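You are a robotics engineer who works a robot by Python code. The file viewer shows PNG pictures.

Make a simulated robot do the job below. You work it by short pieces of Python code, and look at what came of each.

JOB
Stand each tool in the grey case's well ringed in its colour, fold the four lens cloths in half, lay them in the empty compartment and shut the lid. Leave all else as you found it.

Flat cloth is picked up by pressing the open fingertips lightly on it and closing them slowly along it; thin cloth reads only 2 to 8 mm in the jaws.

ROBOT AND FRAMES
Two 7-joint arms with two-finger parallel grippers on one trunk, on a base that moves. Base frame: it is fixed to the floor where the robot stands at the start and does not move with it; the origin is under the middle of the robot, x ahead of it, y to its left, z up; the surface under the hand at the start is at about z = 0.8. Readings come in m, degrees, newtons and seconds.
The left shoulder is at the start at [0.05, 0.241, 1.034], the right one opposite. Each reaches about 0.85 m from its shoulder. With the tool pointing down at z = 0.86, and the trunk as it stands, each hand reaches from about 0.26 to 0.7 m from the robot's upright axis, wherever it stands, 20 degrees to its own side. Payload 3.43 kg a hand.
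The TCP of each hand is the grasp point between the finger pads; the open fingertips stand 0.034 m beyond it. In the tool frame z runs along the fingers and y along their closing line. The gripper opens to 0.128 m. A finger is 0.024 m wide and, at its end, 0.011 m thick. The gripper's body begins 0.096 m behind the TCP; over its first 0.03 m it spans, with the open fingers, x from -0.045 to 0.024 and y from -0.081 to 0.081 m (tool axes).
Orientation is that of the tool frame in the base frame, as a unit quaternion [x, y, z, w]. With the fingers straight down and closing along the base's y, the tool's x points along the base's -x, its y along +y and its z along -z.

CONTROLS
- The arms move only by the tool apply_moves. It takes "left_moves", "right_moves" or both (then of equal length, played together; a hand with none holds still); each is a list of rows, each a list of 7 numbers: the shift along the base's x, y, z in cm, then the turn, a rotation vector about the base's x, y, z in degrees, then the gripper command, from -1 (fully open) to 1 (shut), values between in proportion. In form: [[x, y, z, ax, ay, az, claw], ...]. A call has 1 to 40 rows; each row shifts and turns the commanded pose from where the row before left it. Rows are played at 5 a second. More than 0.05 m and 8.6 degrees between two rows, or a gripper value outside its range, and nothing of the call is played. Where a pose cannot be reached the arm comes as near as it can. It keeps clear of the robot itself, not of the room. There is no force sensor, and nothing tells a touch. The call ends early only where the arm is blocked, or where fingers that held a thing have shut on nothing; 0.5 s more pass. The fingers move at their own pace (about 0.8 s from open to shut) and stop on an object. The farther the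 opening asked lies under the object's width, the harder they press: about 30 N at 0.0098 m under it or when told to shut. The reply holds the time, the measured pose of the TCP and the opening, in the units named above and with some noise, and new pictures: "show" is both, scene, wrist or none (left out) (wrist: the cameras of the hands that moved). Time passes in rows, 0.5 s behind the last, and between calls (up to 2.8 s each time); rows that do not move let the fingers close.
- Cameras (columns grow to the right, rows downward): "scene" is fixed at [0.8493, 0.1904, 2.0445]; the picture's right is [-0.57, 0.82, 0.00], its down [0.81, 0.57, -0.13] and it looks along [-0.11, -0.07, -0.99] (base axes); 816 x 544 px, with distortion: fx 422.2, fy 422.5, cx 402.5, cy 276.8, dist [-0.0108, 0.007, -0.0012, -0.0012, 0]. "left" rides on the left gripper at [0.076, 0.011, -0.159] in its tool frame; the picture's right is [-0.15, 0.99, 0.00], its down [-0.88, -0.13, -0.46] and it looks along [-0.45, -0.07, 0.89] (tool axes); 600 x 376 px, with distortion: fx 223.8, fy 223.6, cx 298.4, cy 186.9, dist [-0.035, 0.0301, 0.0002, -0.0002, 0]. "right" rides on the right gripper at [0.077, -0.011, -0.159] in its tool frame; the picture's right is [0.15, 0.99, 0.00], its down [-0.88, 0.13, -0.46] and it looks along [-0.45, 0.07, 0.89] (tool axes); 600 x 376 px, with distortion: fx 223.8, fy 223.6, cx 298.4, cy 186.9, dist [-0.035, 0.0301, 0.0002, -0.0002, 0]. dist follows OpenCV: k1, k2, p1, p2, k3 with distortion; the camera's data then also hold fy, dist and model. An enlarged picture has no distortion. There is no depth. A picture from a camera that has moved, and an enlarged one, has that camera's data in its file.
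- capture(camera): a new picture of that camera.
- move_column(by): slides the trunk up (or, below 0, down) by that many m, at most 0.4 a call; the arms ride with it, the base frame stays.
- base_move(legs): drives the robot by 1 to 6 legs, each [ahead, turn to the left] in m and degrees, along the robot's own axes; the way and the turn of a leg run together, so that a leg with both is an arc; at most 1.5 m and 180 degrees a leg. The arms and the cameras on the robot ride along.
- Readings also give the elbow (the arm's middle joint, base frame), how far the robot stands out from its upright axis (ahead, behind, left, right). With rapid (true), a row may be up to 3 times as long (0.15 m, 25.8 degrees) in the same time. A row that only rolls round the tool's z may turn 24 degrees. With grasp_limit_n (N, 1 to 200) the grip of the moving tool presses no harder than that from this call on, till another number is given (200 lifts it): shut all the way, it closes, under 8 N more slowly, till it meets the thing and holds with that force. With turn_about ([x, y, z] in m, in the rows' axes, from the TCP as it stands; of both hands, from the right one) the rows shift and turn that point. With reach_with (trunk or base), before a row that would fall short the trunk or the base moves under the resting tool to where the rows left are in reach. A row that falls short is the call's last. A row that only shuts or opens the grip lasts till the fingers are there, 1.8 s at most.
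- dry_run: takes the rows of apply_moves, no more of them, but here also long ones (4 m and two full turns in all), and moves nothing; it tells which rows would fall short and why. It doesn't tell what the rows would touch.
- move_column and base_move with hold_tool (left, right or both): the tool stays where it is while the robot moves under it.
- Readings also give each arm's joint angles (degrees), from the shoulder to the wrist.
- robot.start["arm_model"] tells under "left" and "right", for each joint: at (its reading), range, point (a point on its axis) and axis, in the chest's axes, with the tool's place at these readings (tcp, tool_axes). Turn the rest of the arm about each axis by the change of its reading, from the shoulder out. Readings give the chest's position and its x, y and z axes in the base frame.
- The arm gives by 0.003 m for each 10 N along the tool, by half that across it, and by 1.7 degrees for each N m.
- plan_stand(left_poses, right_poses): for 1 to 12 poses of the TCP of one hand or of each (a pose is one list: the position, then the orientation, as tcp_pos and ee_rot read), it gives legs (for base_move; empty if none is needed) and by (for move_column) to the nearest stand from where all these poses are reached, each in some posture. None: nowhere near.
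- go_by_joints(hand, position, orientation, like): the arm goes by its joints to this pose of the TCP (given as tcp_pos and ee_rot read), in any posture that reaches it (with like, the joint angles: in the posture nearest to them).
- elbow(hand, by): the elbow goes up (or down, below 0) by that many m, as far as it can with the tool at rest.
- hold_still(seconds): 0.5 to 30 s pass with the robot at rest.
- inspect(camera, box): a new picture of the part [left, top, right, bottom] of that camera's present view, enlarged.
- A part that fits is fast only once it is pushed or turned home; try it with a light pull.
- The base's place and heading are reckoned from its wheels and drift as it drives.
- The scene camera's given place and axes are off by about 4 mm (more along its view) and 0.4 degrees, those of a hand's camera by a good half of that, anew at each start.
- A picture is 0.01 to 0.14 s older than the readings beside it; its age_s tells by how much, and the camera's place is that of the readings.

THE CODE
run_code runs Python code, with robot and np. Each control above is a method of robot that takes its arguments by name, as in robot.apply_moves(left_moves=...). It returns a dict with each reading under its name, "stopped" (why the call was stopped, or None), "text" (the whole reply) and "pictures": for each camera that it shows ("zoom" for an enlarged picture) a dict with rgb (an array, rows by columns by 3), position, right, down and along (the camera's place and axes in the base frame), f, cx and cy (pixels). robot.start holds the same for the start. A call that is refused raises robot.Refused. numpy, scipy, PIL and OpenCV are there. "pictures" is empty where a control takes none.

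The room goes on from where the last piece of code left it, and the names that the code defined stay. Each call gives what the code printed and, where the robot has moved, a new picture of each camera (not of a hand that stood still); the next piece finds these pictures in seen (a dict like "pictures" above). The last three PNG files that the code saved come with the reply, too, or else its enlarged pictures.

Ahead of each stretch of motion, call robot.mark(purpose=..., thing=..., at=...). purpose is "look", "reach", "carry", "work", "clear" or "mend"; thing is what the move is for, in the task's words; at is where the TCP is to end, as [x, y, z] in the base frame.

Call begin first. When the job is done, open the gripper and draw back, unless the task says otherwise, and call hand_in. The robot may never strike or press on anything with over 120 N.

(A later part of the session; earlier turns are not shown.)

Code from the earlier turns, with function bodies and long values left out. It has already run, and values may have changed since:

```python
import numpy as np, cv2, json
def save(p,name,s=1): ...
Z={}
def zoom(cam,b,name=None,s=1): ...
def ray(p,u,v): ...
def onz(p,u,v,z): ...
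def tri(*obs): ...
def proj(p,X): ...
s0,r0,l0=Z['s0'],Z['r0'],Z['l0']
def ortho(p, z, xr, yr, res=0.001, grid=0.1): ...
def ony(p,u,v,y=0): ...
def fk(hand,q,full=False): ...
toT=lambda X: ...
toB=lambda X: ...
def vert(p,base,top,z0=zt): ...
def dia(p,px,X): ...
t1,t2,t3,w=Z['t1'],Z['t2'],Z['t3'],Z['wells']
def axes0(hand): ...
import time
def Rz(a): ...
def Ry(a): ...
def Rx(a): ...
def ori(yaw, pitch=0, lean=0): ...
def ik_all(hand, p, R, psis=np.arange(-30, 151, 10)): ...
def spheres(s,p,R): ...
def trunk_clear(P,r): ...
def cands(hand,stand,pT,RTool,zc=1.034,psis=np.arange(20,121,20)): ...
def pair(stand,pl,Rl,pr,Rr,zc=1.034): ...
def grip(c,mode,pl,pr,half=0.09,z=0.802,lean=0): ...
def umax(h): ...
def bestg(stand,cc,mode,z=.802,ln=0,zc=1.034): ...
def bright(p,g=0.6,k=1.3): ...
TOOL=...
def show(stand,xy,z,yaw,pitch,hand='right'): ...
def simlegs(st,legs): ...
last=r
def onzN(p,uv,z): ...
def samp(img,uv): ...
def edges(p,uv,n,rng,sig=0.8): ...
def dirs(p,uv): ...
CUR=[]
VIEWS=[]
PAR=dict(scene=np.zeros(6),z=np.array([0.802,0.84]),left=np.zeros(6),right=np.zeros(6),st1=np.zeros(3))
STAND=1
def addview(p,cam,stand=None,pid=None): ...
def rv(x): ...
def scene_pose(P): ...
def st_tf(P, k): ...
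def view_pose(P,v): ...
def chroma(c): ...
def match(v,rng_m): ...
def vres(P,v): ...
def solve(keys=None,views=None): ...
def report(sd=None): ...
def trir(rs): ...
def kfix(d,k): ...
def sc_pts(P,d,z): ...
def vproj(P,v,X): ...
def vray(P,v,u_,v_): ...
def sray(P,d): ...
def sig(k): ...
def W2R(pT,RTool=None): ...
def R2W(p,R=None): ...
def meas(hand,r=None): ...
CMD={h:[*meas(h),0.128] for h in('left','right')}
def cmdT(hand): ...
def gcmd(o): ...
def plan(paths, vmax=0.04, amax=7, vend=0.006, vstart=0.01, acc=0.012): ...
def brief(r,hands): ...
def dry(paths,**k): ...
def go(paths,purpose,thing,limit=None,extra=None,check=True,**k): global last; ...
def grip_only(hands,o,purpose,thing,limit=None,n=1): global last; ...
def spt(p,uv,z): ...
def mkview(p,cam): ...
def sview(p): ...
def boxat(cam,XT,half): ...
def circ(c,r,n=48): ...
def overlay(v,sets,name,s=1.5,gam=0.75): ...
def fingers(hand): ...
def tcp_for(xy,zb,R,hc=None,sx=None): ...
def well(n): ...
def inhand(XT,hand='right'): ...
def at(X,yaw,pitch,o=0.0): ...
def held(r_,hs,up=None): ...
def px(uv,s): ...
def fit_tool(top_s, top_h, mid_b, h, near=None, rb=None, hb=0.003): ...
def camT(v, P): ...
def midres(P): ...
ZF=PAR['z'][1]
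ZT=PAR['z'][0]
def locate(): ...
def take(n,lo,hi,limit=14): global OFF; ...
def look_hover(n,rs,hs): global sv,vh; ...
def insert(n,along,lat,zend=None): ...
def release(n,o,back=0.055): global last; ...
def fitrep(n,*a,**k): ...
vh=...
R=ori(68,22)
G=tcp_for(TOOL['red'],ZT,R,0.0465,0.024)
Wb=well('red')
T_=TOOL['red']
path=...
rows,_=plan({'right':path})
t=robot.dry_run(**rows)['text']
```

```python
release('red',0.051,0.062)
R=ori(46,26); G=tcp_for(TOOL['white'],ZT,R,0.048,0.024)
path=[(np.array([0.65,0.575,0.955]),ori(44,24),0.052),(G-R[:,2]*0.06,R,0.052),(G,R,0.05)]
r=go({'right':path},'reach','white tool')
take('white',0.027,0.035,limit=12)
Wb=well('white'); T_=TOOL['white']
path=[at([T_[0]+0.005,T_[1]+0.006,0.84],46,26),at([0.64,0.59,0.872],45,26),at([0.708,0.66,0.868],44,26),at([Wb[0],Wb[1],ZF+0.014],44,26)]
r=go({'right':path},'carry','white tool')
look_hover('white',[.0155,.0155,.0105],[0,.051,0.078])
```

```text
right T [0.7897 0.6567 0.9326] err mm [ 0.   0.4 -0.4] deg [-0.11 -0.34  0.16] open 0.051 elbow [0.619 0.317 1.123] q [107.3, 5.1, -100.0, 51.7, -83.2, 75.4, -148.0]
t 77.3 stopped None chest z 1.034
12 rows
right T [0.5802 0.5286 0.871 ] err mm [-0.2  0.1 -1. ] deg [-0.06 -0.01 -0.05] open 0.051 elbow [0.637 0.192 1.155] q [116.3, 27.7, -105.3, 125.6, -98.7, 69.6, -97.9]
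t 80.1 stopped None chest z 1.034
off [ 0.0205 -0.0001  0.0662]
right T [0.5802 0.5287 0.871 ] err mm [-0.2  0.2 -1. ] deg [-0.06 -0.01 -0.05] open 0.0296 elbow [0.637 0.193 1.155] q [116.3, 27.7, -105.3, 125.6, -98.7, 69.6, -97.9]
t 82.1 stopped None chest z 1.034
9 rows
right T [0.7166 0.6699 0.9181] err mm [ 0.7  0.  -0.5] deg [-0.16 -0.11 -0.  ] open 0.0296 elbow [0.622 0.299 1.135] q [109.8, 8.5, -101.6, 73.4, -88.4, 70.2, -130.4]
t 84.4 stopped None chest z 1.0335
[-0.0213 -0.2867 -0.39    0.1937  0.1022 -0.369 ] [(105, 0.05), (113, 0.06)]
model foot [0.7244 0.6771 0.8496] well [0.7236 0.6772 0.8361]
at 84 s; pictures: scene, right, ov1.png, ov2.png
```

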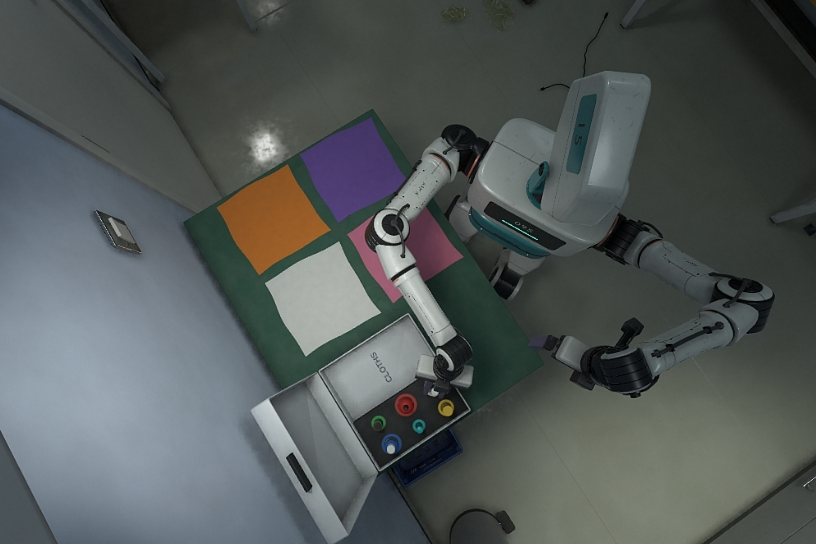

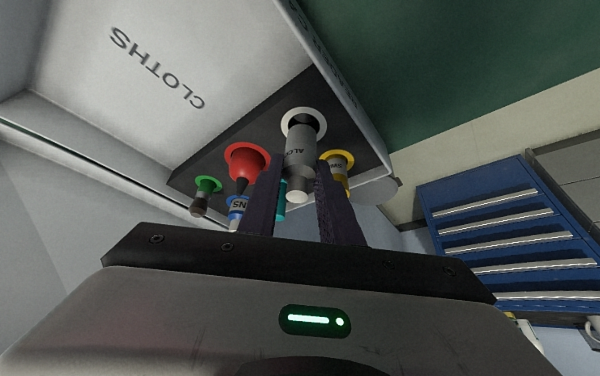

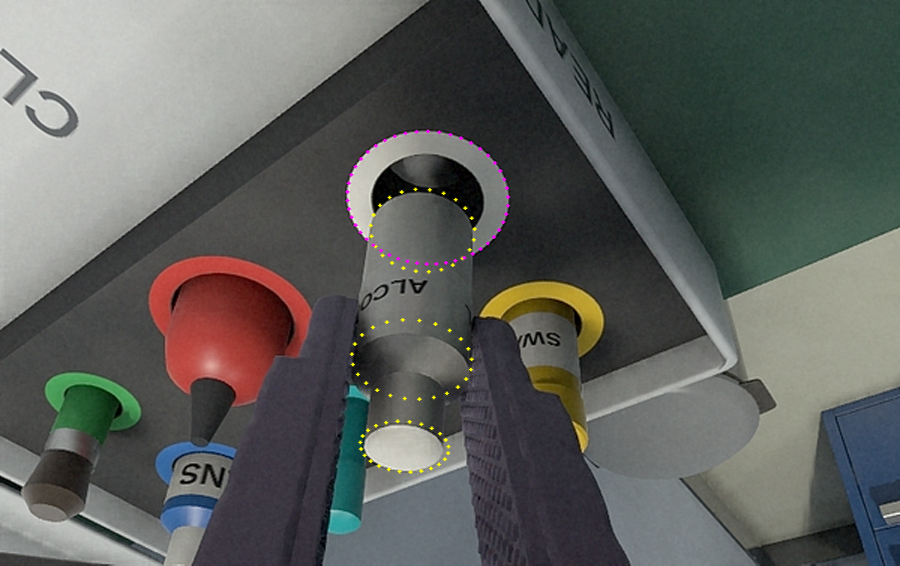

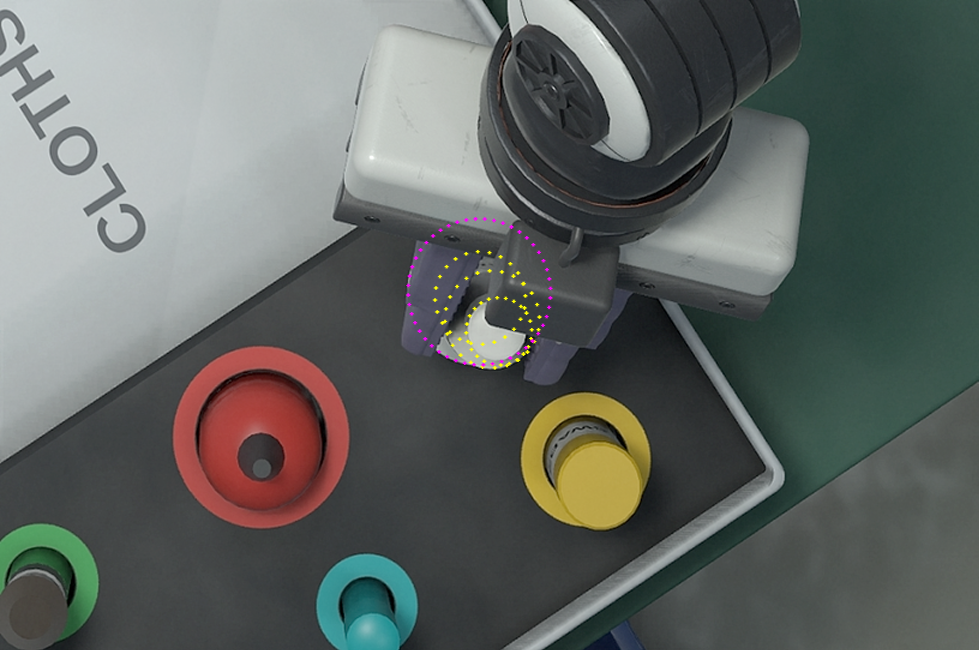

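```python
insert('white',-0.4,0.8)
```

```text
7 rows
right T [0.7154 0.6705 0.8756] err mm [ 0.3  0.3 -0.4] deg [-0.09 -0.07  0.13] open 0.0296 elbow [0.627 0.3   1.119] q [106.9, 8.6, -104.8, 75.6, -91.3, 65.9, -127.3]
t 86.1 stopped None chest z 1.0339
at 86 s; pictures: scene, right, ov1.png
```

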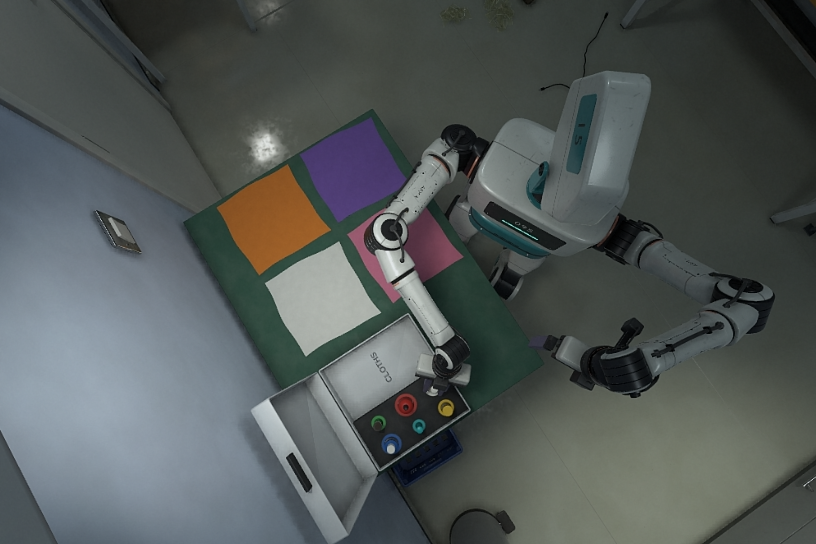

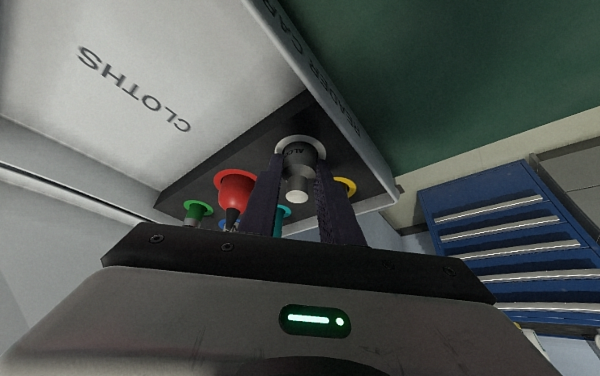

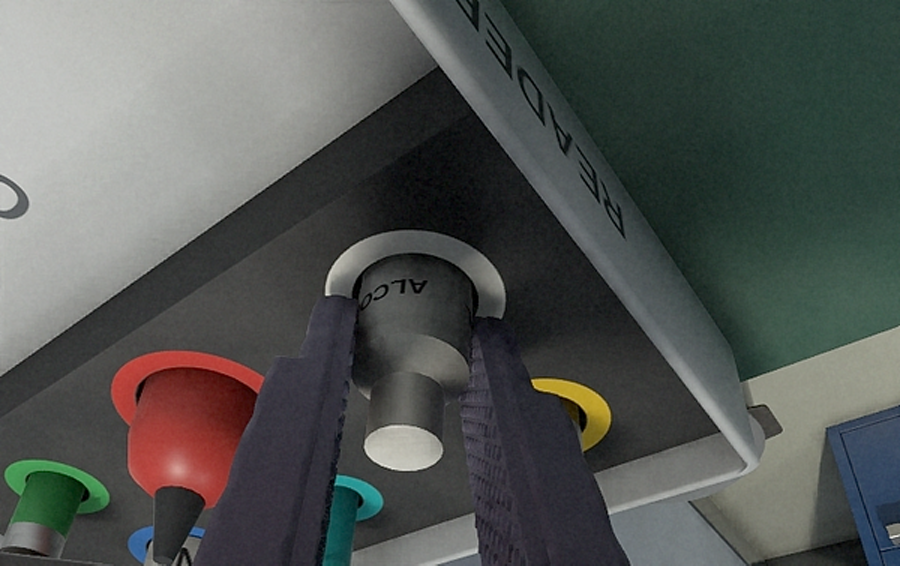

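```python
release('white',0.042,0.065)
addview(zoom('right',[0,0,400,250],'c1',1.5),'right'); vc=VIEWS[-1]
for v in VIEWS[-12:]: match(v,0.002)
sd=solve(); report(sd)
```

```text
right T [0.6945 0.6498 0.9343] err mm [-0.1 -0.5 -0.1] deg [-0.09 -0.07  0.13] open 0.0416 elbow [0.623 0.277 1.151] q [113.1, 12.1, -101.1, 81.7, -87.7, 71.6, -125.9]
t 87.6 stopped None chest z 1.0338
scene [ 0.8 -6.2 -3.   1.9  1.1 -1.6] [2.8 2.4 6.4 1.2 1.5 1. ]
z [801.2 834.3] [0.8 0.8]
left [ 1.3  2.5  4.  -1.8  0.   2.5] [1.1 1.  1.8 1.9 1.  0.9]
right [-1.7 -0.4 -6.9 -0.5  2.6 -0.4] [0.3 0.7 0.7 1.4 0.8 0.6]
st1 [2.2 5.8 4.2] [0.7 0.7 0.9]
k_left [ 0.8 -1.4  4.1] [3.3 2.1 2.1]
k_right [-0.7 -0.7  0.4] [1.6 0.8 1.5]
k_scene [-4.2 -3.9 -3.8] [5.2 2.  2.2]
[('pr0', 187, 0.14), ('pl0', 143, 0.2), ('pr6.3', 289, 0.14), ('pr6.3', 210, 0.11), ('pl6.3', 231, 0.44), ('pr6.3', 188, 0.1), ('pl6.3', 324, 0.5), ('pl6.3', 144, 0.15), ('pr9.9', 29, 0.14), ('pr9.9', 20, 0.13), ('pr9.9', 26, 0.12), ('pr16.9', 112, 0.03), ('pr16.9', 46, 0.03), ('pr19.6', 123, 0.03), ('pr29.8', 174, 0.03), ('pr29.8', 101, 0.03), ('pr38.1', 25, 0.08), ('pr38.1', 17, 0.07), ('pr46.5', 122, 0.03), ('pr46.5', 86, 0.03), ('pr61.5', 177, 0.04), ('pr61.5', 121, 0.03), ('pr67.4', 73, 0.17), ('pr67.4', 23, 0.05), ('pr74.0', 129, 0.04), ('pr74.0', 114, 0.04), ('pr84.4', 105, 0.04), ('pr84.4', 113, 0.04), ('pr87.6', 141, 0.06)]
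at 88 s; pictures: scene, right, c1.png
```

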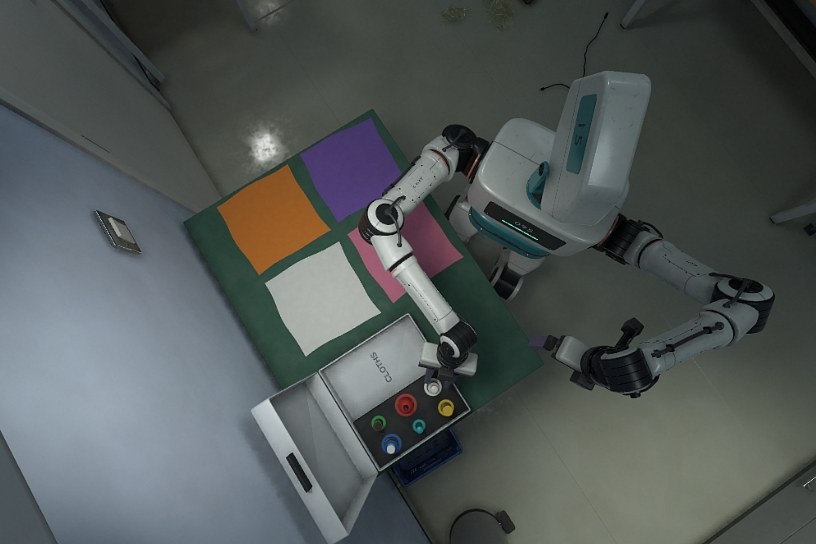

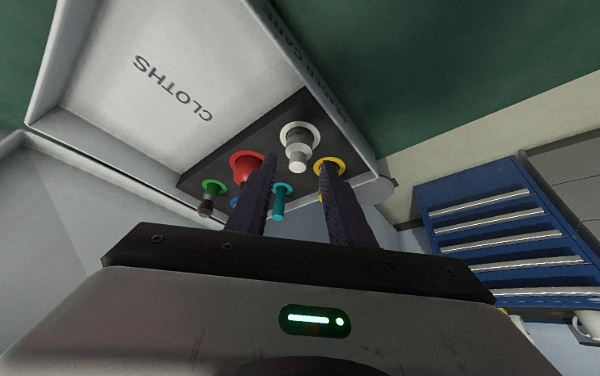

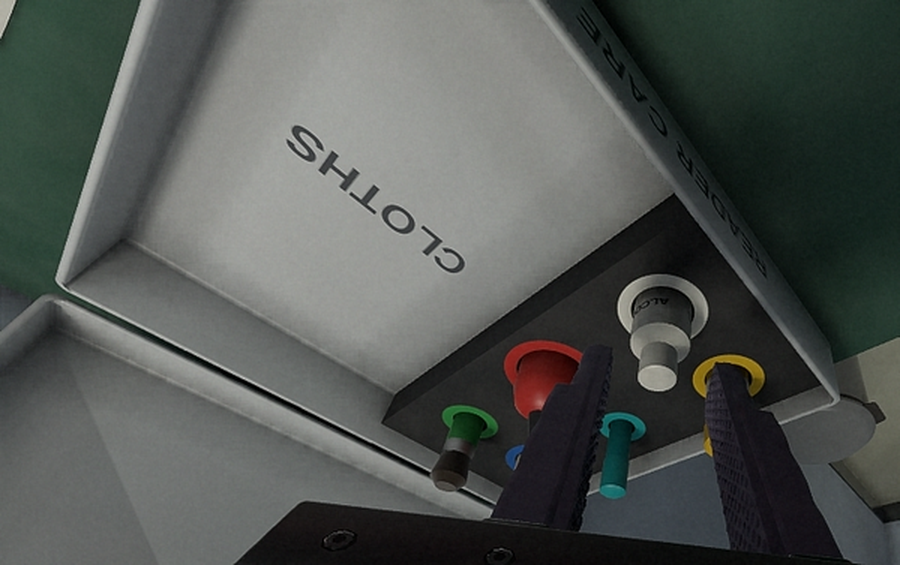

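```python
ZT=PAR['z'][0]; ZF=PAR['z'][1]; cs=sview(Z['case'])
def vz(v,uv,z): o,d=vray(PAR,v,*uv); return toT(o+d*(z-o[2])/d[2])
X,e=trir([vray(PAR,vc,*px((61,283),1.5)),vray(PAR,cs,193,202)]); print('rim far right',toT(X),e)
X,e=trir([vray(PAR,vc,*px((836,401),1.5)),vray(PAR,cs,620,314)]); print('rim near left',toT(X),e)
print('floor far right',vz(vc,px((124,239),1.5),0.804),'floor far foam',vz(vc,px((396,394),1.5),0.804),'foam corner',vz(vc,px((381,425),1.5),ZF))
for n,uv in dict(nr=(444,42),fr=(196,203),nl=(617,313),fl=(364,483)).items(): print('inner',n,vz(cs,uv,0.846))
CC={}
for n,l in dict(purple=[(313,34),(390,161),(250,237),(177,103)],pink=[(402,175),(491,303),(356,392),(267,260)],orange=[(152,125),(236,251),(97,338),(15,208)],white=[(251,273),(333,411),(187,495),(108,354)]).items():
    P=np.array([spt(s0,uv,ZT) for uv in l]); CC[n]=P; print(n,P[:,:2].round(3).tolist(),P.mean(0))
def stand():
    x,y,h=last['robot x, y, heading']; p=R2W([last['chest position'][0],last['chest position'][1],0]); return (p[0],p[1],h+22.4+np.degrees(PAR['st%d'%STAND][2]))
print(stand())
```

```text
rim far right [0.9643 0.4677 0.8486] [0.0004, 0.0004]
rim near left [0.6713 0.7821 0.8481] [0.0002, 0.0002]
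floor far right [0.966  0.4692 0.804 ] floor far foam [0.964  0.6395 0.804 ] foam corner [0.9643 0.6398 0.8343]
inner nr [0.673  0.4694 0.846 ]
inner fr [0.963  0.4705 0.846 ]
inner nl [0.6734 0.7801 0.846 ]
inner fl [0.9637 0.7802 0.846 ]
purple [[0.435, -0.111], [0.446, 0.136], [0.698, 0.122], [0.681, -0.129]] [0.565  0.0044 0.8012]
pink [[0.442, 0.165], [0.438, 0.412], [0.688, 0.416], [0.695, 0.167]] [0.5659 0.2902 0.8012]
orange [[0.734, -0.119], [0.728, 0.129], [0.98, 0.131], [0.984, -0.117]] [0.8563 0.0058 0.8012]
white [[0.726, 0.171], [0.733, 0.421], [0.985, 0.409], [0.978, 0.161]] [0.8557 0.2908 0.8012]
(np.float64(0.19547273657766456), np.float64(0.3774109644102503), np.float64(27.442965474917905))
at 88 s; pictures: none, as the robot has not moved
```

```python
def hp(c,phi,pl,pr,lean=0,half=0.10,yawoff=0):
    # c: midpoint between the fingertips; phi: direction left hand -> right hand; both hands yawed alike; pitch>0: fingers point along phi
    e=np.array([np.cos(np.radians(phi)),np.sin(np.radians(phi)),0]); c=np.array(c,float)
    Rl=ori(phi+yawoff,pl,lean); Rr=ori(phi+yawoff,pr,lean)
    return c-e*half-Rl[:,2]*0.034,Rl,c+e*half-Rr[:,2]*0.034,Rr
def fmt(b): return 'none' if b[0]==-1 else 'sc%.3f psi %d/%d gap %.3f L %.3f/%.3f %s %s'%(*b[:6],b[6].astype(int).tolist(),b[7].astype(int).tolist())
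def bestp(st,c,phi,lean,PL,PR):
    return max([(pair(st,*hp(c,phi,a,b,lean)),a,b) for a in PL for b in PR],key=lambda x:x[0][0])
for st in [(0.232,0.38,0),(0.232,0.41,0),(0.23,0.39,5)]:
    print(st,'mode L')
    for n,c,ln in [('A0',(.8185,.40,.935),0),('A1',(.8185,.597,.816),0),('A1 lean',(.8185,.597,.816),-10),('B0',(.8185,.635,.91),-22),('B1',(.8185,.515,.816),-18)]:
        b=bestp(st,c,-180,ln,[-10,-20,-30],[-10,-20,-30]); print('  ',n,b[1:],fmt(b[0]))
    for n in ['pink','white','purple']:
        for PL,PR in [([0],[0]),([0,10,20,30],[0,-10,10])]:
            b=bestp(st,[*CC[n].mean(0)[:2],.801],-90,0,PL,PR); print('  ',n,b[1:],fmt(b[0]))
for st in [(0.195,0.377,27.4),(0.19,0.38,35),(0.2,0.38,20)]:
    print(st,'mode R')
    for n,c,ln in [('A0',(.8185,.40,.935),0),('A1',(.8185,.597,.816),0),('A1 lean',(.8185,.597,.816),10),('B0',(.8185,.635,.91),22),('B1',(.8185,.515,.816),18)]:
        b=bestp(st,c,0,ln,[10,20,30],[10,20,30]); print('  ',n,b[1:],fmt(b[0]))
```

```text
(0.232, 0.38, 0) mode L
   A0 (-30, -30) sc-0.006 psi 100/80 gap -0.006 L 0.564/0.421 [107, 3, -94, 53, 82, -79, -129] [95, 7, -70, 100, -113, 109, 85]
   A1 (-10, -10) none
   A1 lean (-20, -30) sc0.012 psi 120/100 gap 0.013 L 0.549/0.515 [108, 18, -121, 60, 97, -68, -142] [97, -19, -95, 73, -112, 77, 98]
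   B0 (-20, -30) sc-0.011 psi 120/120 gap -0.011 L 0.561/0.516 [114, 15, -119, 54, 93, -82, -149] [117, -18, -100, 72, -92, 61, 102]
   B1 (-20, -30) sc0.014 psi 120/120 gap 0.014 L 0.575/0.428 [104, 2, -118, 47, 92, -77, -138] [112, -1, -110, 99, -107, 57, 114]
   pink (0, 0) sc0.049 psi 120/120 gap 0.049 L 0.368/0.291 [119, 13, -110, 114, 112, -68, 1] [134, 44, -131, 131, -70, 66, -19]
   pink (20, 10) sc0.063 psi 80/100 gap 0.072 L 0.317/0.302 [82, 34, -77, 125, 89, -81, 0] [106, 43, -100, 128, -81, 93, -6]
   white (0, 0) none
   white (30, 0) sc0.030 psi 120/120 gap 0.134 L 0.582/0.577 [101, 9, -120, 43, 147, -67, -70] [105, 14, -121, 46, -61, 82, -65]
   purple (0, 0) none
   purple (30, 0) sc0.029 psi 80/80 gap 0.134 L 0.475/0.369 [83, -12, -84, 85, 79, -67, 7] [-39, 84, 50, 113, -90, 102, -71]
(0.232, 0.41, 0) mode L
   A0 (-30, -30) sc-0.007 psi 100/80 gap -0.007 L 0.577/0.403 [106, -3, -93, 46, 82, -79, -130] [95, 13, -70, 105, -111, 109, 84]
   A1 (-20, -30) sc0.007 psi 120/100 gap 0.017 L 0.548/0.524 [109, 20, -122, 60, 106, -62, -144] [98, -21, -95, 70, -111, 86, 92]
   A1 lean (-20, -30) sc0.016 psi 120/100 gap 0.016 L 0.554/0.491 [107, 14, -120, 58, 97, -69, -140] [98, -13, -95, 81, -113, 78, 100]
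   B0 (-20, -30) sc-0.008 psi 120/60 gap -0.008 L 0.566/0.493 [113, 11, -118, 52, 93, -83, -147] [80, -17, -63, 80, -137, 95, 88]
   B1 (-20, -30) sc0.012 psi 120/120 gap 0.012 L 0.585/0.407 [102, -4, -117, 41, 92, -78, -139] [113, 4, -111, 104, -108, 56, 115]
   pink (0, 0) sc0.049 psi 120/100 gap 0.049 L 0.387/0.287 [117, 8, -108, 109, 113, -69, 3] [114, 58, -108, 132, -79, 84, -19]
   pink (20, 10) sc0.056 psi 80/100 gap 0.072 L 0.331/0.294 [82, 28, -78, 122, 87, -81, 3] [108, 49, -103, 130, -82, 93, -11]
   white (0, 0) none
   white (30, 0) sc0.025 psi 40/60 gap 0.134 L 0.587/0.575 [75, 1, -42, 40, 69, -91, -60] [82, 18, -58, 47, -116, 105, -66]
   purple (0, 0) none
   purple (30, 0) sc0.015 psi 100/120 gap 0.134 L 0.500/0.389 [97, -18, -96, 78, 95, -54, 6] [8, 117, -23, 108, -67, 69, -83]
(0.23, 0.39, 5) mode L
   A0 (-30, -30) sc-0.017 psi 100/120 gap -0.017 L 0.590/0.398 [106, -10, -92, 38, 83, -77, -136] [127, 17, -104, 106, -87, 79, 93]
   A1 (-20, -30) sc0.004 psi 120/80 gap 0.004 L 0.570/0.526 [106, 13, -120, 50, 109, -63, -151] [86, -19, -82, 69, -127, 97, 88]
   A1 lean (-20, -30) sc0.003 psi 120/60 gap 0.003 L 0.574/0.492 [105, 7, -119, 48, 100, -69, -147] [72, -14, -70, 80, -144, 100, 87]
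   B0 (-20, -30) sc-0.023 psi 120/40 gap -0.023 L 0.586/0.493 [110, 4, -116, 41, 93, -82, -155] [69, -22, -50, 80, -155, 104, 79]
   B1 (-20, -30) sc-0.005 psi 120/80 gap -0.005 L 0.601/0.404 [99, -12, -117, 28, 94, -78, -148] [82, 10, -82, 105, -128, 86, 102]
   pink (0, 0) sc0.036 psi 80/80 gap 0.049 L 0.394/0.270 [85, 8, -79, 107, 89, -101, 4] [78, 61, -68, 135, -86, 102, -12]
   pink (10, 10) sc0.044 psi 80/100 gap 0.046 L 0.367/0.280 [84, 17, -78, 114, 89, -91, 1] [109, 51, -103, 133, -81, 93, -5]
   white (0, 0) none
   white (30, 0) sc0.005 psi 120/120 gap 0.134 L 0.607/0.557 [95, -6, -119, 21, 149, -76, -75] [109, 25, -123, 56, -61, 80, -61]
   purple (0, 0) none
   purple (30, 0) sc0.011 psi 80/80 gap 0.134 L 0.500/0.365 [84, -19, -84, 78, 82, -66, 2] [111, 104, -100, 114, -90, 102, -75]
(0.195, 0.377, 27.4) mode R
   A0 (30, 10) sc0.014 psi 100/120 gap 0.049 L 0.521/0.588 [109, -16, -84, 71, 81, -82, 61] [117, 21, -124, 39, -63, 88, -141]
   A1 (20, 30) sc0.015 psi 60/80 gap 0.016 L 0.499/0.597 [75, 4, -62, 78, 56, -96, 36] [89, -1, -80, 32, -125, 79, -119]
   A1 lean (30, 30) sc0.037 psi 120/120 gap 0.037 L 0.459/0.570 [112, 5, -114, 90, 80, -60, 60] [103, 8, -119, 50, -88, 59, -105]
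   B0 (30, 30) sc0.037 psi 120/120 gap 0.037 L 0.469/0.572 [119, 6, -108, 87, 82, -74, 50] [111, 9, -118, 49, -79, 55, -106]
   B1 (30, 20) sc0.038 psi 80/60 gap 0.065 L 0.486/0.538 [84, -8, -83, 82, 48, -96, 53] [76, 27, -56, 64, -122, 82, -120]
(0.19, 0.38, 35) mode R
   A0 (10, 10) none
   A1 (30, 30) sc0.037 psi 120/120 gap 0.037 L 0.491/0.566 [110, 0, -113, 81, 91, -50, 49] [104, 14, -120, 52, -91, 68, -105]
   A1 lean (30, 20) sc0.041 psi 80/60 gap 0.065 L 0.494/0.571 [85, -2, -82, 80, 55, -83, 43] [81, 19, -58, 49, -129, 86, -120]
   B0 (30, 20) sc0.038 psi 100/120 gap 0.065 L 0.503/0.574 [105, -3, -90, 77, 69, -85, 40] [113, 20, -122, 48, -64, 60, -118]
   B1 (30, 10) sc0.013 psi 100/120 gap 0.098 L 0.517/0.550 [96, -18, -96, 72, 64, -81, 54] [111, 35, -128, 59, -58, 59, -130]
(0.2, 0.38, 20) mode R
   A0 (30, 20) sc0.036 psi 100/100 gap 0.040 L 0.494/0.569 [109, -7, -85, 80, 80, -84, 68] [110, 20, -99, 51, -90, 87, -130]
   A1 (10, 10) none
   A1 lean (20, 30) sc0.016 psi 60/60 gap 0.016 L 0.468/0.596 [73, 9, -62, 88, 48, -106, 41] [83, -6, -61, 33, -138, 75, -121]
   B0 (20, 30) sc0.015 psi 80/40 gap 0.016 L 0.482/0.597 [94, 10, -74, 83, 61, -109, 41] [87, -10, -40, 32, -148, 76, -124]
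   B1 (30, 20) sc0.048 psi 100/120 gap 0.065 L 0.456/0.564 [97, 1, -97, 91, 63, -89, 67] [105, 14, -120, 53, -68, 53, -122]
at 88 s; pictures: none, as the robot has not moved
```

```python
def base(legs,purpose,thing,hold=None):
    global last,STAND
    st=stand(); e=simlegs(st,legs); pr=cmdT('right')[0]
    if hold is None: pr=np.r_[e[:2],0]+Rz(e[2]-st[2])@(pr-np.r_[st[:2],0])
    robot.mark(purpose=purpose,thing=thing,at=W2R(pr).tolist())
    r=robot.base_move(legs=legs,**({} if hold is None else dict(hold_tool=hold))); last=r
    PAR['st%d'%(STAND+1)]=PAR['st%d'%STAND].copy(); STAND+=1
    for h in CMD: CMD[h]=[*meas(h),CMD[h][2]]
    print(r['stopped'],'stand',np.round(stand(),3),'planned',e); brief(r,['left','right'])
def register(boxes,rms=(0.008,0.004,0.002),keys=None):
    n0=len(VIEWS)
    for cam,b in boxes: addview(zoom(cam,b),cam)
    vs=VIEWS[n0:]; ks=['st%d'%STAND]+list({v['pid'] for v in vs}) if keys is None else keys
    for rm in rms:
        for v in vs: match(v,rm)
        sd=solve(keys=ks,views=[v for v in VIEWS if v['st']==STAND])
    print('st',PAR['st%d'%STAND]*1000,'+-',sd.get('st%d'%STAND,np.zeros(1))*1000,[(v['cam'],len(v['m'][0]),round(float(np.median(np.abs(vres(PAR,v))))*1000,2)) for v in vs if v['m'] is not None]); print('stand',np.round(stand(),3))
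base([[0.034,-27.4]],'reach','pink cloth')
register([('right',[0,0,300,240]),('right',[280,0,600,240]),('left',[0,0,330,260]),('left',[200,120,400,260])])
```

```text
None stand [0.228 0.386 0.543] planned [0.2282 0.3854 0.043 ]
left T [0.6182 0.5888 1.1448] err mm [0. 0. 0.] deg [0. 0. 0.] open 0.1281 elbow [0.393 0.765 1.286] q [157.1, 29.1, -125.1, 81.2, 143.4, -105.2, 41.0]
right T [0.796  0.4032 0.9336] err mm [0. 0. 0.] deg [0. 0. 0.] open 0.0416 elbow [0.565 0.103 1.15 ] q [113.0, 11.9, -101.1, 81.4, -87.7, 71.6, -126.0]
t 89.7 stopped None chest z 1.0339
st [2.4212 5.5912 3.6218] +- [0.334  0.3212 0.6113] [('right', 73, 0.13), ('right', 174, 0.1), ('left', 380, 0.53), ('left', 210, 0.29)]
stand [0.228 0.386 0.508]
at 90 s; pictures: scene, right, left, 132_zoom.png, 133_zoom.png, 134_zoom.png
```

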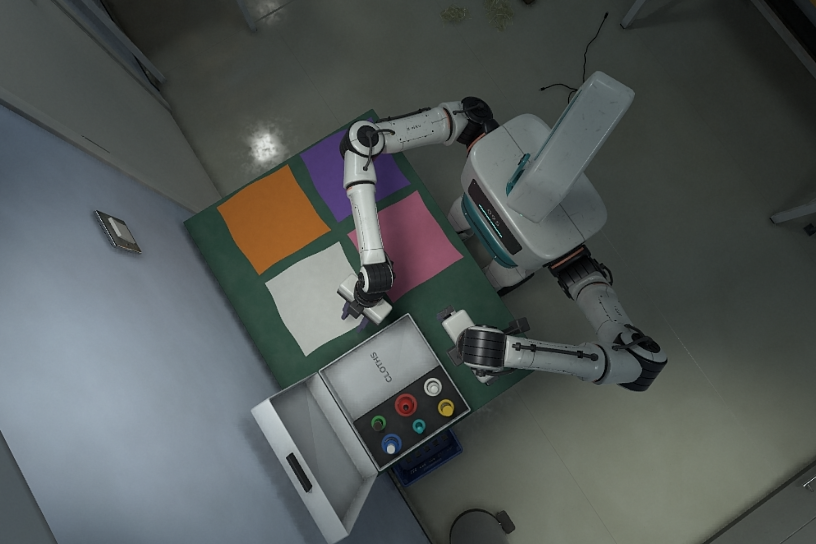

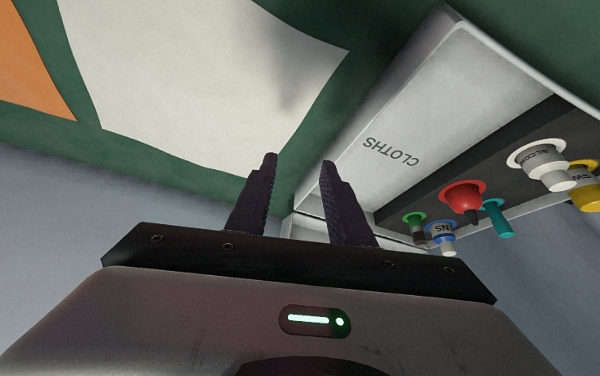

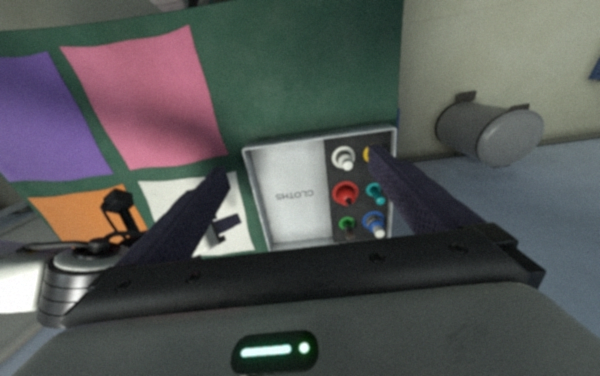

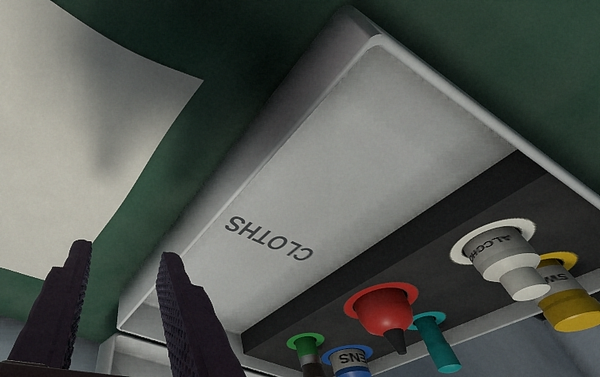

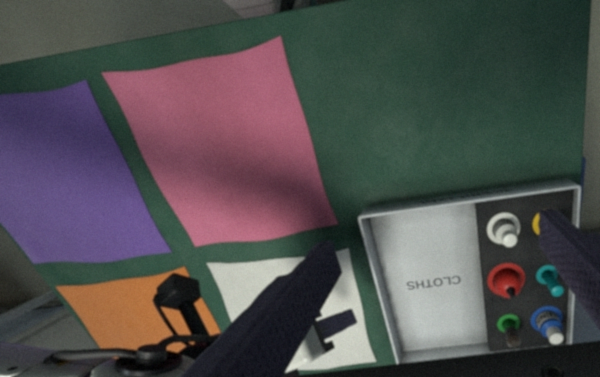

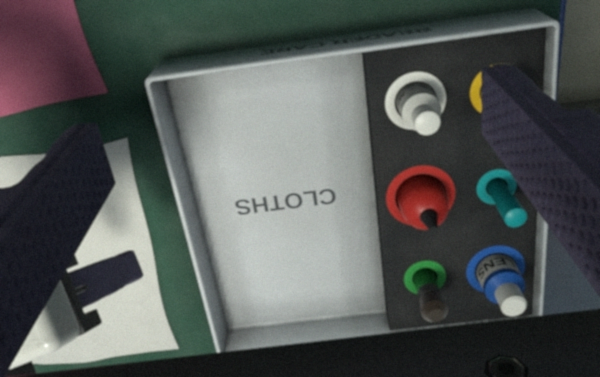

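```python
def midline(n,half=0.10):
    cu=[c for c in CUR if c['n']=='cloth_'+n][0]; P=toT(sc_pts(PAR,cu['d'],PAR['z'][0]))[:,:2]; C=CC[n][:,:2]; c=C.mean(0)
    e=(C[0]-C[1])+(C[3]-C[2]); e/=np.linalg.norm(e); f=np.array([-e[1],e[0]]); a=(P-c)@e; b=(P-c)@f
    out=[]
    for s in(-1,1):
        m=np.abs(a-s*half)<0.02; bn=b[m&(b<-0.11)].mean(); bf=b[m&(b>0.11)].mean(); ed=a[(np.abs(b)<0.025)&(a*s>0.1)].mean()
        print(n,s,'near %.4f far %.4f side %.4f'%(bn,bf,ed)); out.append(c+e*(ed-s*(0.125-half))+f*(bn+bf)/2)
    d=out[1]-out[0]; return (out[0]+out[1])/2,np.degrees(np.arctan2(d[1],d[0])),np.linalg.norm(d)/2
ML={n:midline(n) for n in CC}; print(ML)
def two(c,phi,pl,pr,o,lean=0,half=0.10):
    a,Ra,b,Rb=hp(c,phi,pl,pr,lean,half); return (a,Ra,o),(b,Rb,o)
def P2(*w): return {'left':[x[0] for x in w],'right':[x[1] for x in w]}
c,phi,half=ML['pink']; O0=0.044
pl_,Rl_,_=cmdT('left'); pr_,Rr_,_=cmdT('right')
w1=((np.array([0.59,0.50,1.02]),ori(-45,0),0.08),(np.array([0.66,0.22,0.925]),ori(-45,10),O0))
w2=two([*c,0.825],phi,0,0,O0,half=half)
dry(P2(w1,w2))
```

```text
purple -1 near -0.1194 far 0.1285 side -0.1227
purple 1 near -0.1197 far 0.1279 side 0.1307
pink -1 near -0.1205 far 0.1274 side -0.1217
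pink 1 near -0.1220 far 0.1257 side 0.1317
orange -1 near -0.1195 far 0.1279 side -0.1217
orange 1 near -0.1216 far 0.1262 side 0.1320
white -1 near -0.1203 far 0.1281 side -0.1220
white 1 near -0.1219 far 0.1260 side 0.1318
{'purple': (array([0.5691, 0.0001]), np.float64(-93.28197167972098), np.float64(0.10171353184972412)), 'pink': (array([0.5686, 0.2852]), np.float64(-89.19517556175835), np.float64(0.10167253149555215)), 'orange': (array([0.8597, 0.0008]), np.float64(-89.29911895450793), np.float64(0.10185195445211316)), 'white': (array([0.8586, 0.2858]), np.float64(-92.1649377634325), np.float64(0.10189831581668052))}
19 rows
every row is in reach
at 90 s; pictures: scene
```

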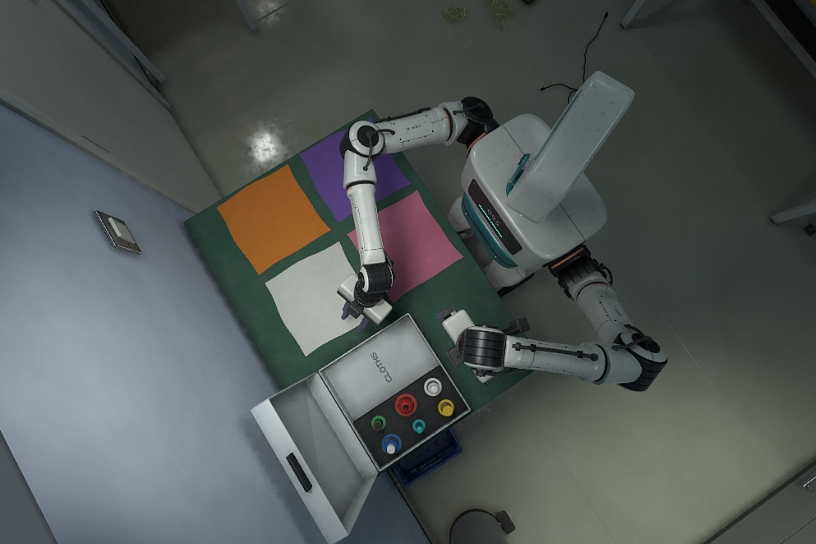

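```python
r=go(P2(w1,w2),'reach','pink cloth')
register([('right',[0,0,330,250]),('right',[270,0,600,250]),('left',[0,0,330,260]),('left',[270,0,600,260])],rms=(0.004,0.002),keys=['pr%.1f'%last['clock'],'pl%.1f'%last['clock']])
for v in VIEWS[-8:]: match(v,0.002)
t0=time.time(); sd=solve(); report(sd); print(time.time()-t0)
```

```text
19 rows
left T [0.5672 0.3865 0.8585] err mm [-0.  -0.4 -0.5] deg [0.06 0.1  0.04] open 0.0441 elbow [0.537 0.667 1.197] q [123.3, 10.4, -110.4, 109.9, 118.3, -68.3, -1.8]
right T [0.5696 0.1832 0.8587] err mm [-0.5 -0.3 -0.3] deg [0.16 0.03 0.04] open 0.0446 elbow [ 0.453 -0.091  1.137] q [123.7, 53.4, -114.6, 129.0, -72.5, 80.5, -20.5]
t 93.8 stopped None chest z 1.0335
st [2.4212 5.5912 3.6218] +- [0.] [('right', 39, 0.14), ('right', 93, 0.13), ('left', 26, 0.4)]
stand [0.228 0.386 0.508]
scene [ 0.4 -8.6 -3.9  3.3  2.2 -1.9] [2.4 2.2 6.3 1.1 1.4 1. ]
z [801.4 834.3] [0.6 0.6]
left [ 2.9  2.4  4.4 -0.   2.6  2. ] [0.6 0.6 1.3 1.5 0.7 0.7]
right [-1.6 -0.5 -7.4 -0.2  3.3 -0.1] [0.2 0.5 0.6 1.2 0.6 0.5]
st1 [2.  5.8 4. ] [0.6 0.6 0.8]
k_left [-3.   3.7  3.7] [2.6 1.2 1.6]
k_right [-0.5 -0.2  0.7] [1.2 0.7 1.2]
k_scene [-5.2 -4.  -4.6] [5.2 1.8 2. ]
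st2 [2.8 5.2 2.9] [0.7 0.6 0.9]
[('pr0', 187, 0.14), ('pl0', 143, 0.25), ('pr6.3', 289, 0.14), ('pr6.3', 210, 0.11), ('pl6.3', 231, 0.45), ('pr6.3', 188, 0.1), ('pl6.3', 324, 0.47), ('pl6.3', 144, 0.17), ('pr9.9', 29, 0.13), ('pr9.9', 20, 0.12), ('pr9.9', 26, 0.12), ('pr16.9', 112, 0.03), ('pr16.9', 46, 0.03), ('pr19.6', 123, 0.02), ('pr29.8', 174, 0.03), ('pr29.8', 101, 0.03), ('pr38.1', 25, 0.08), ('pr38.1', 17, 0.07), ('pr46.5', 122, 0.03), ('pr46.5', 86, 0.03), ('pr61.5', 177, 0.05), ('pr61.5', 121, 0.03), ('pr67.4', 73, 0.15), ('pr67.4', 23, 0.06), ('pr74.0', 129, 0.03), ('pr74.0', 114, 0.03), ('pr84.4', 105, 0.04), ('pr84.4', 113, 0.04), ('pr87.6', 141, 0.07), ('pr89.7', 73, 0.1), ('pr89.7', 174, 0.1), ('pl89.7', 380, 0.43), ('pl89.7', 210, 0.2), ('pr93.8', 39, 0.14), ('pr93.8', 93, 0.1), ('pl93.8', 26, 0.17)]
11.627917528152466
at 94 s; pictures: scene, right, left, 140_zoom.png, 141_zoom.png, 142_zoom.png
```

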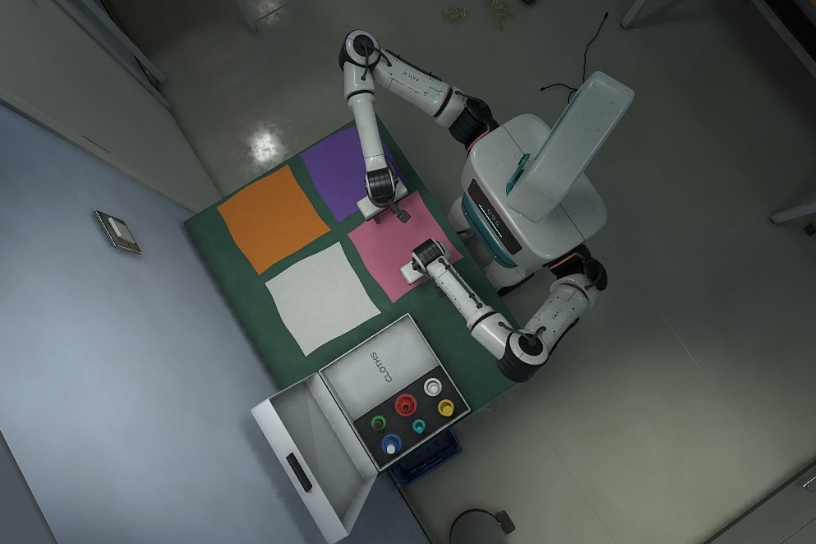

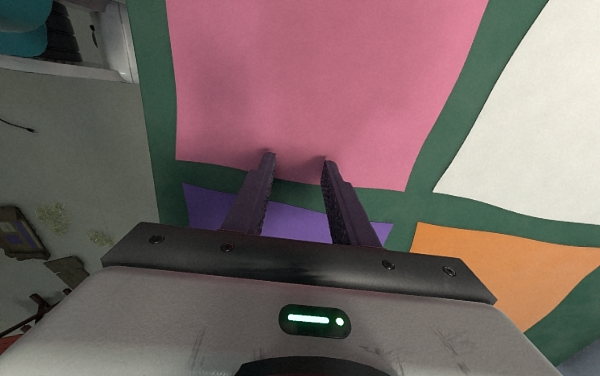

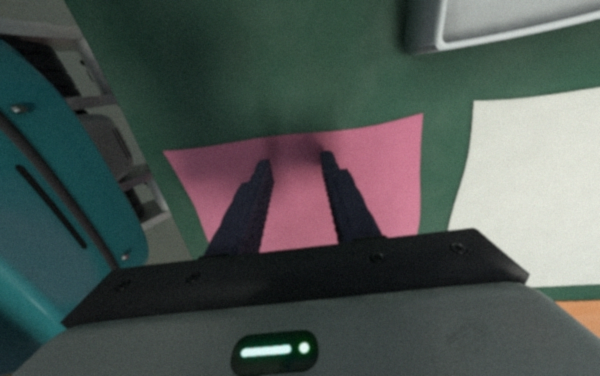

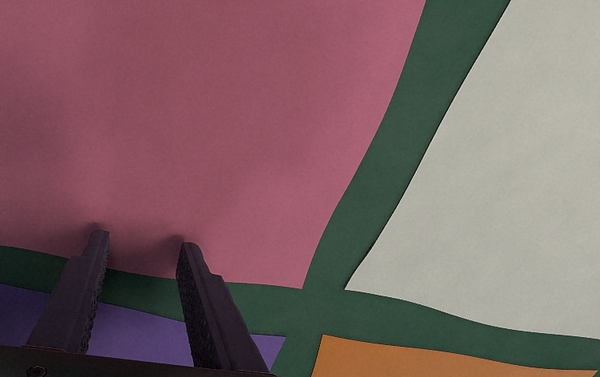

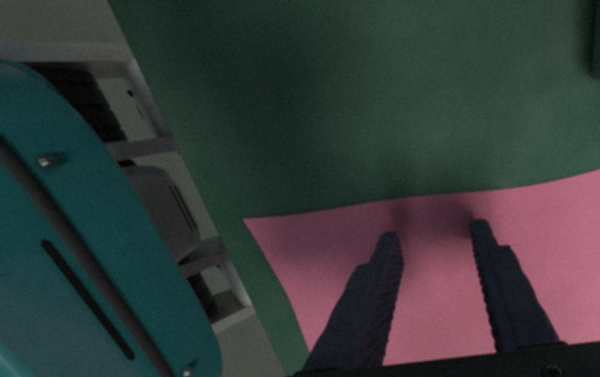

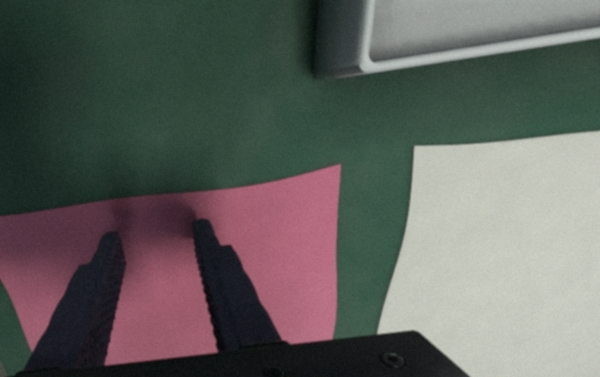

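```python
c,phi,half=midline('pink'); print(c,phi,half)
r=go(P2(two([*c,0.7998],phi,0,0,O0,half=half)),'reach','pink cloth',vmax=0.01,vend=0.002,vstart=0.008)
save(zoom('right',[230,110,370,200]),'z1.png',1.5); save(zoom('left',[230,110,370,200]),'z2.png',1.5)
```

```text
pink -1 near -0.1222 far 0.1266 side -0.1215
pink 1 near -0.1228 far 0.1249 side 0.1318
[0.5676 0.2851] -89.09123721514354 0.10164364944851575
3 rows
left T [0.566  0.3864 0.8357] err mm [ 0.  -0.3  1.9] deg [ 0.03 -0.16 -0.1 ] open 0.0441 elbow [0.544 0.664 1.187] q [121.1, 9.6, -112.2, 110.9, 115.2, -65.8, 0.1]
right T [0.5693 0.1839 0.8355] err mm [0.  0.5 1.7] deg [-0.06 -0.1  -0.1 ] open 0.0423 elbow [ 0.459 -0.09   1.129] q [120.7, 53.0, -116.1, 129.9, -76.6, 78.1, -19.1]
t 95.0 stopped None chest z 1.0336
at 95 s; pictures: scene, right, left, z1.png, z2.png
```

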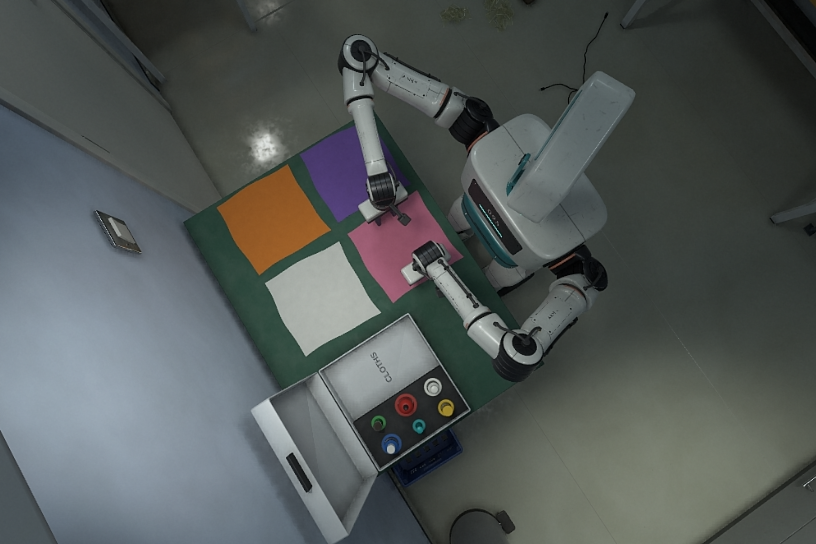

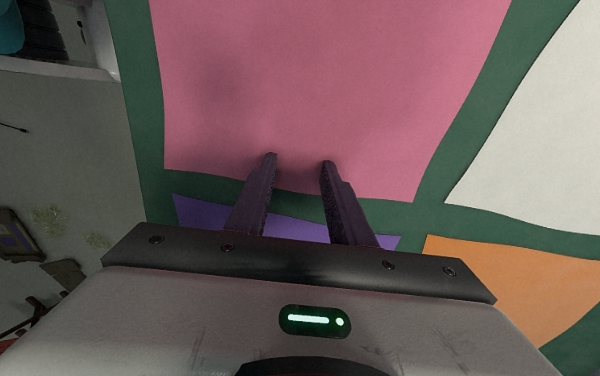

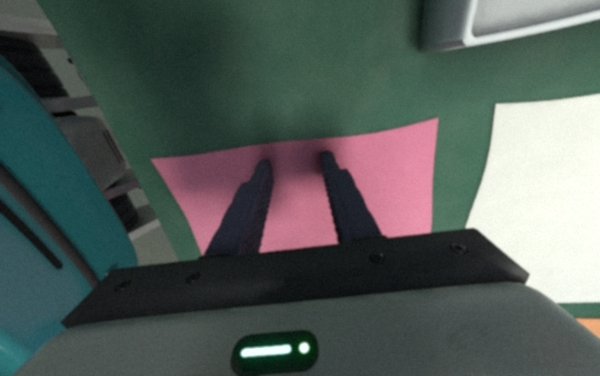

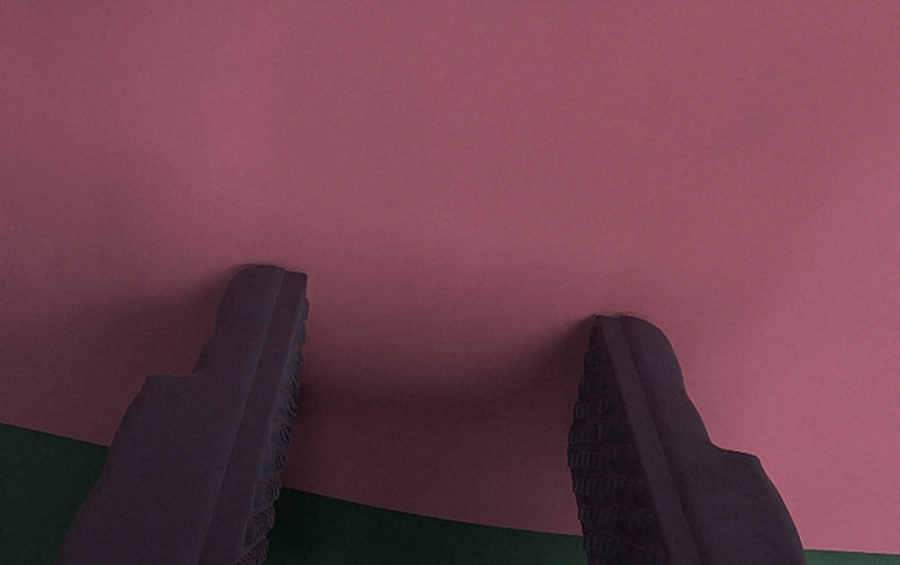

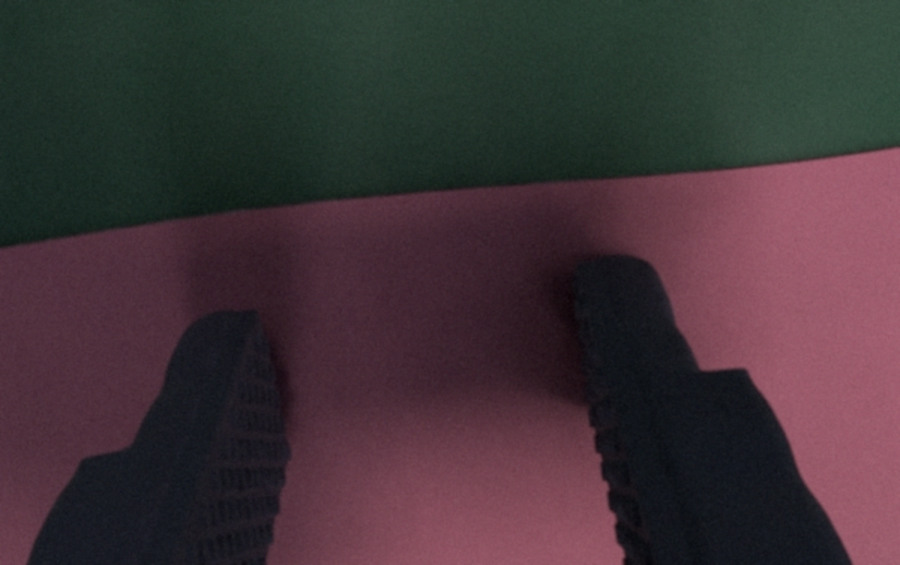

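```python
def pinch(n,hands=('left','right'),limit=25,o0=None):
    global last
    o0=o0 or CMD[hands[0]][2]
    os_=list(np.arange(o0-0.0045,0.0125,-0.0045))+[0.0]
    robot.mark(purpose='work',thing=n+' cloth',at=CMD[hands[-1]][0].tolist())
    last=robot.apply_moves(**{h+'_moves':[[0]*6+[gcmd(o)] for o in os_] for h in hands},grasp_limit_n=limit)
    for h in hands: CMD[h][2]=0.0
    brief(last,hands)
pinch('pink')
save(zoom('right',[200,90,400,220]),'z1.png',1.5); save(zoom('left',[200,90,400,220]),'z2.png',1.5); save(zoom('scene',[330,170,480,320]),'z3.png',1.2)
```

```text
left T [0.5666 0.3855 0.8359] err mm [ 0.6 -1.2  2.1] deg [ 0.13 -0.22 -0.1 ] open 0.0023 elbow [0.545 0.663 1.186] q [121.0, 9.4, -112.1, 110.6, 115.1, -66.0, 0.1]
right T [0.569  0.1841 0.8355] err mm [-0.3  0.7  1.7] deg [-0.1   0.06 -0.1 ] open 0.0025 elbow [ 0.46  -0.09   1.129] q [120.6, 52.9, -116.0, 129.9, -76.4, 78.2, -19.0]
t 98.6 stopped None chest z 1.0335
at 99 s; pictures: scene, right, left, z1.png, z2.png, z3.png
```

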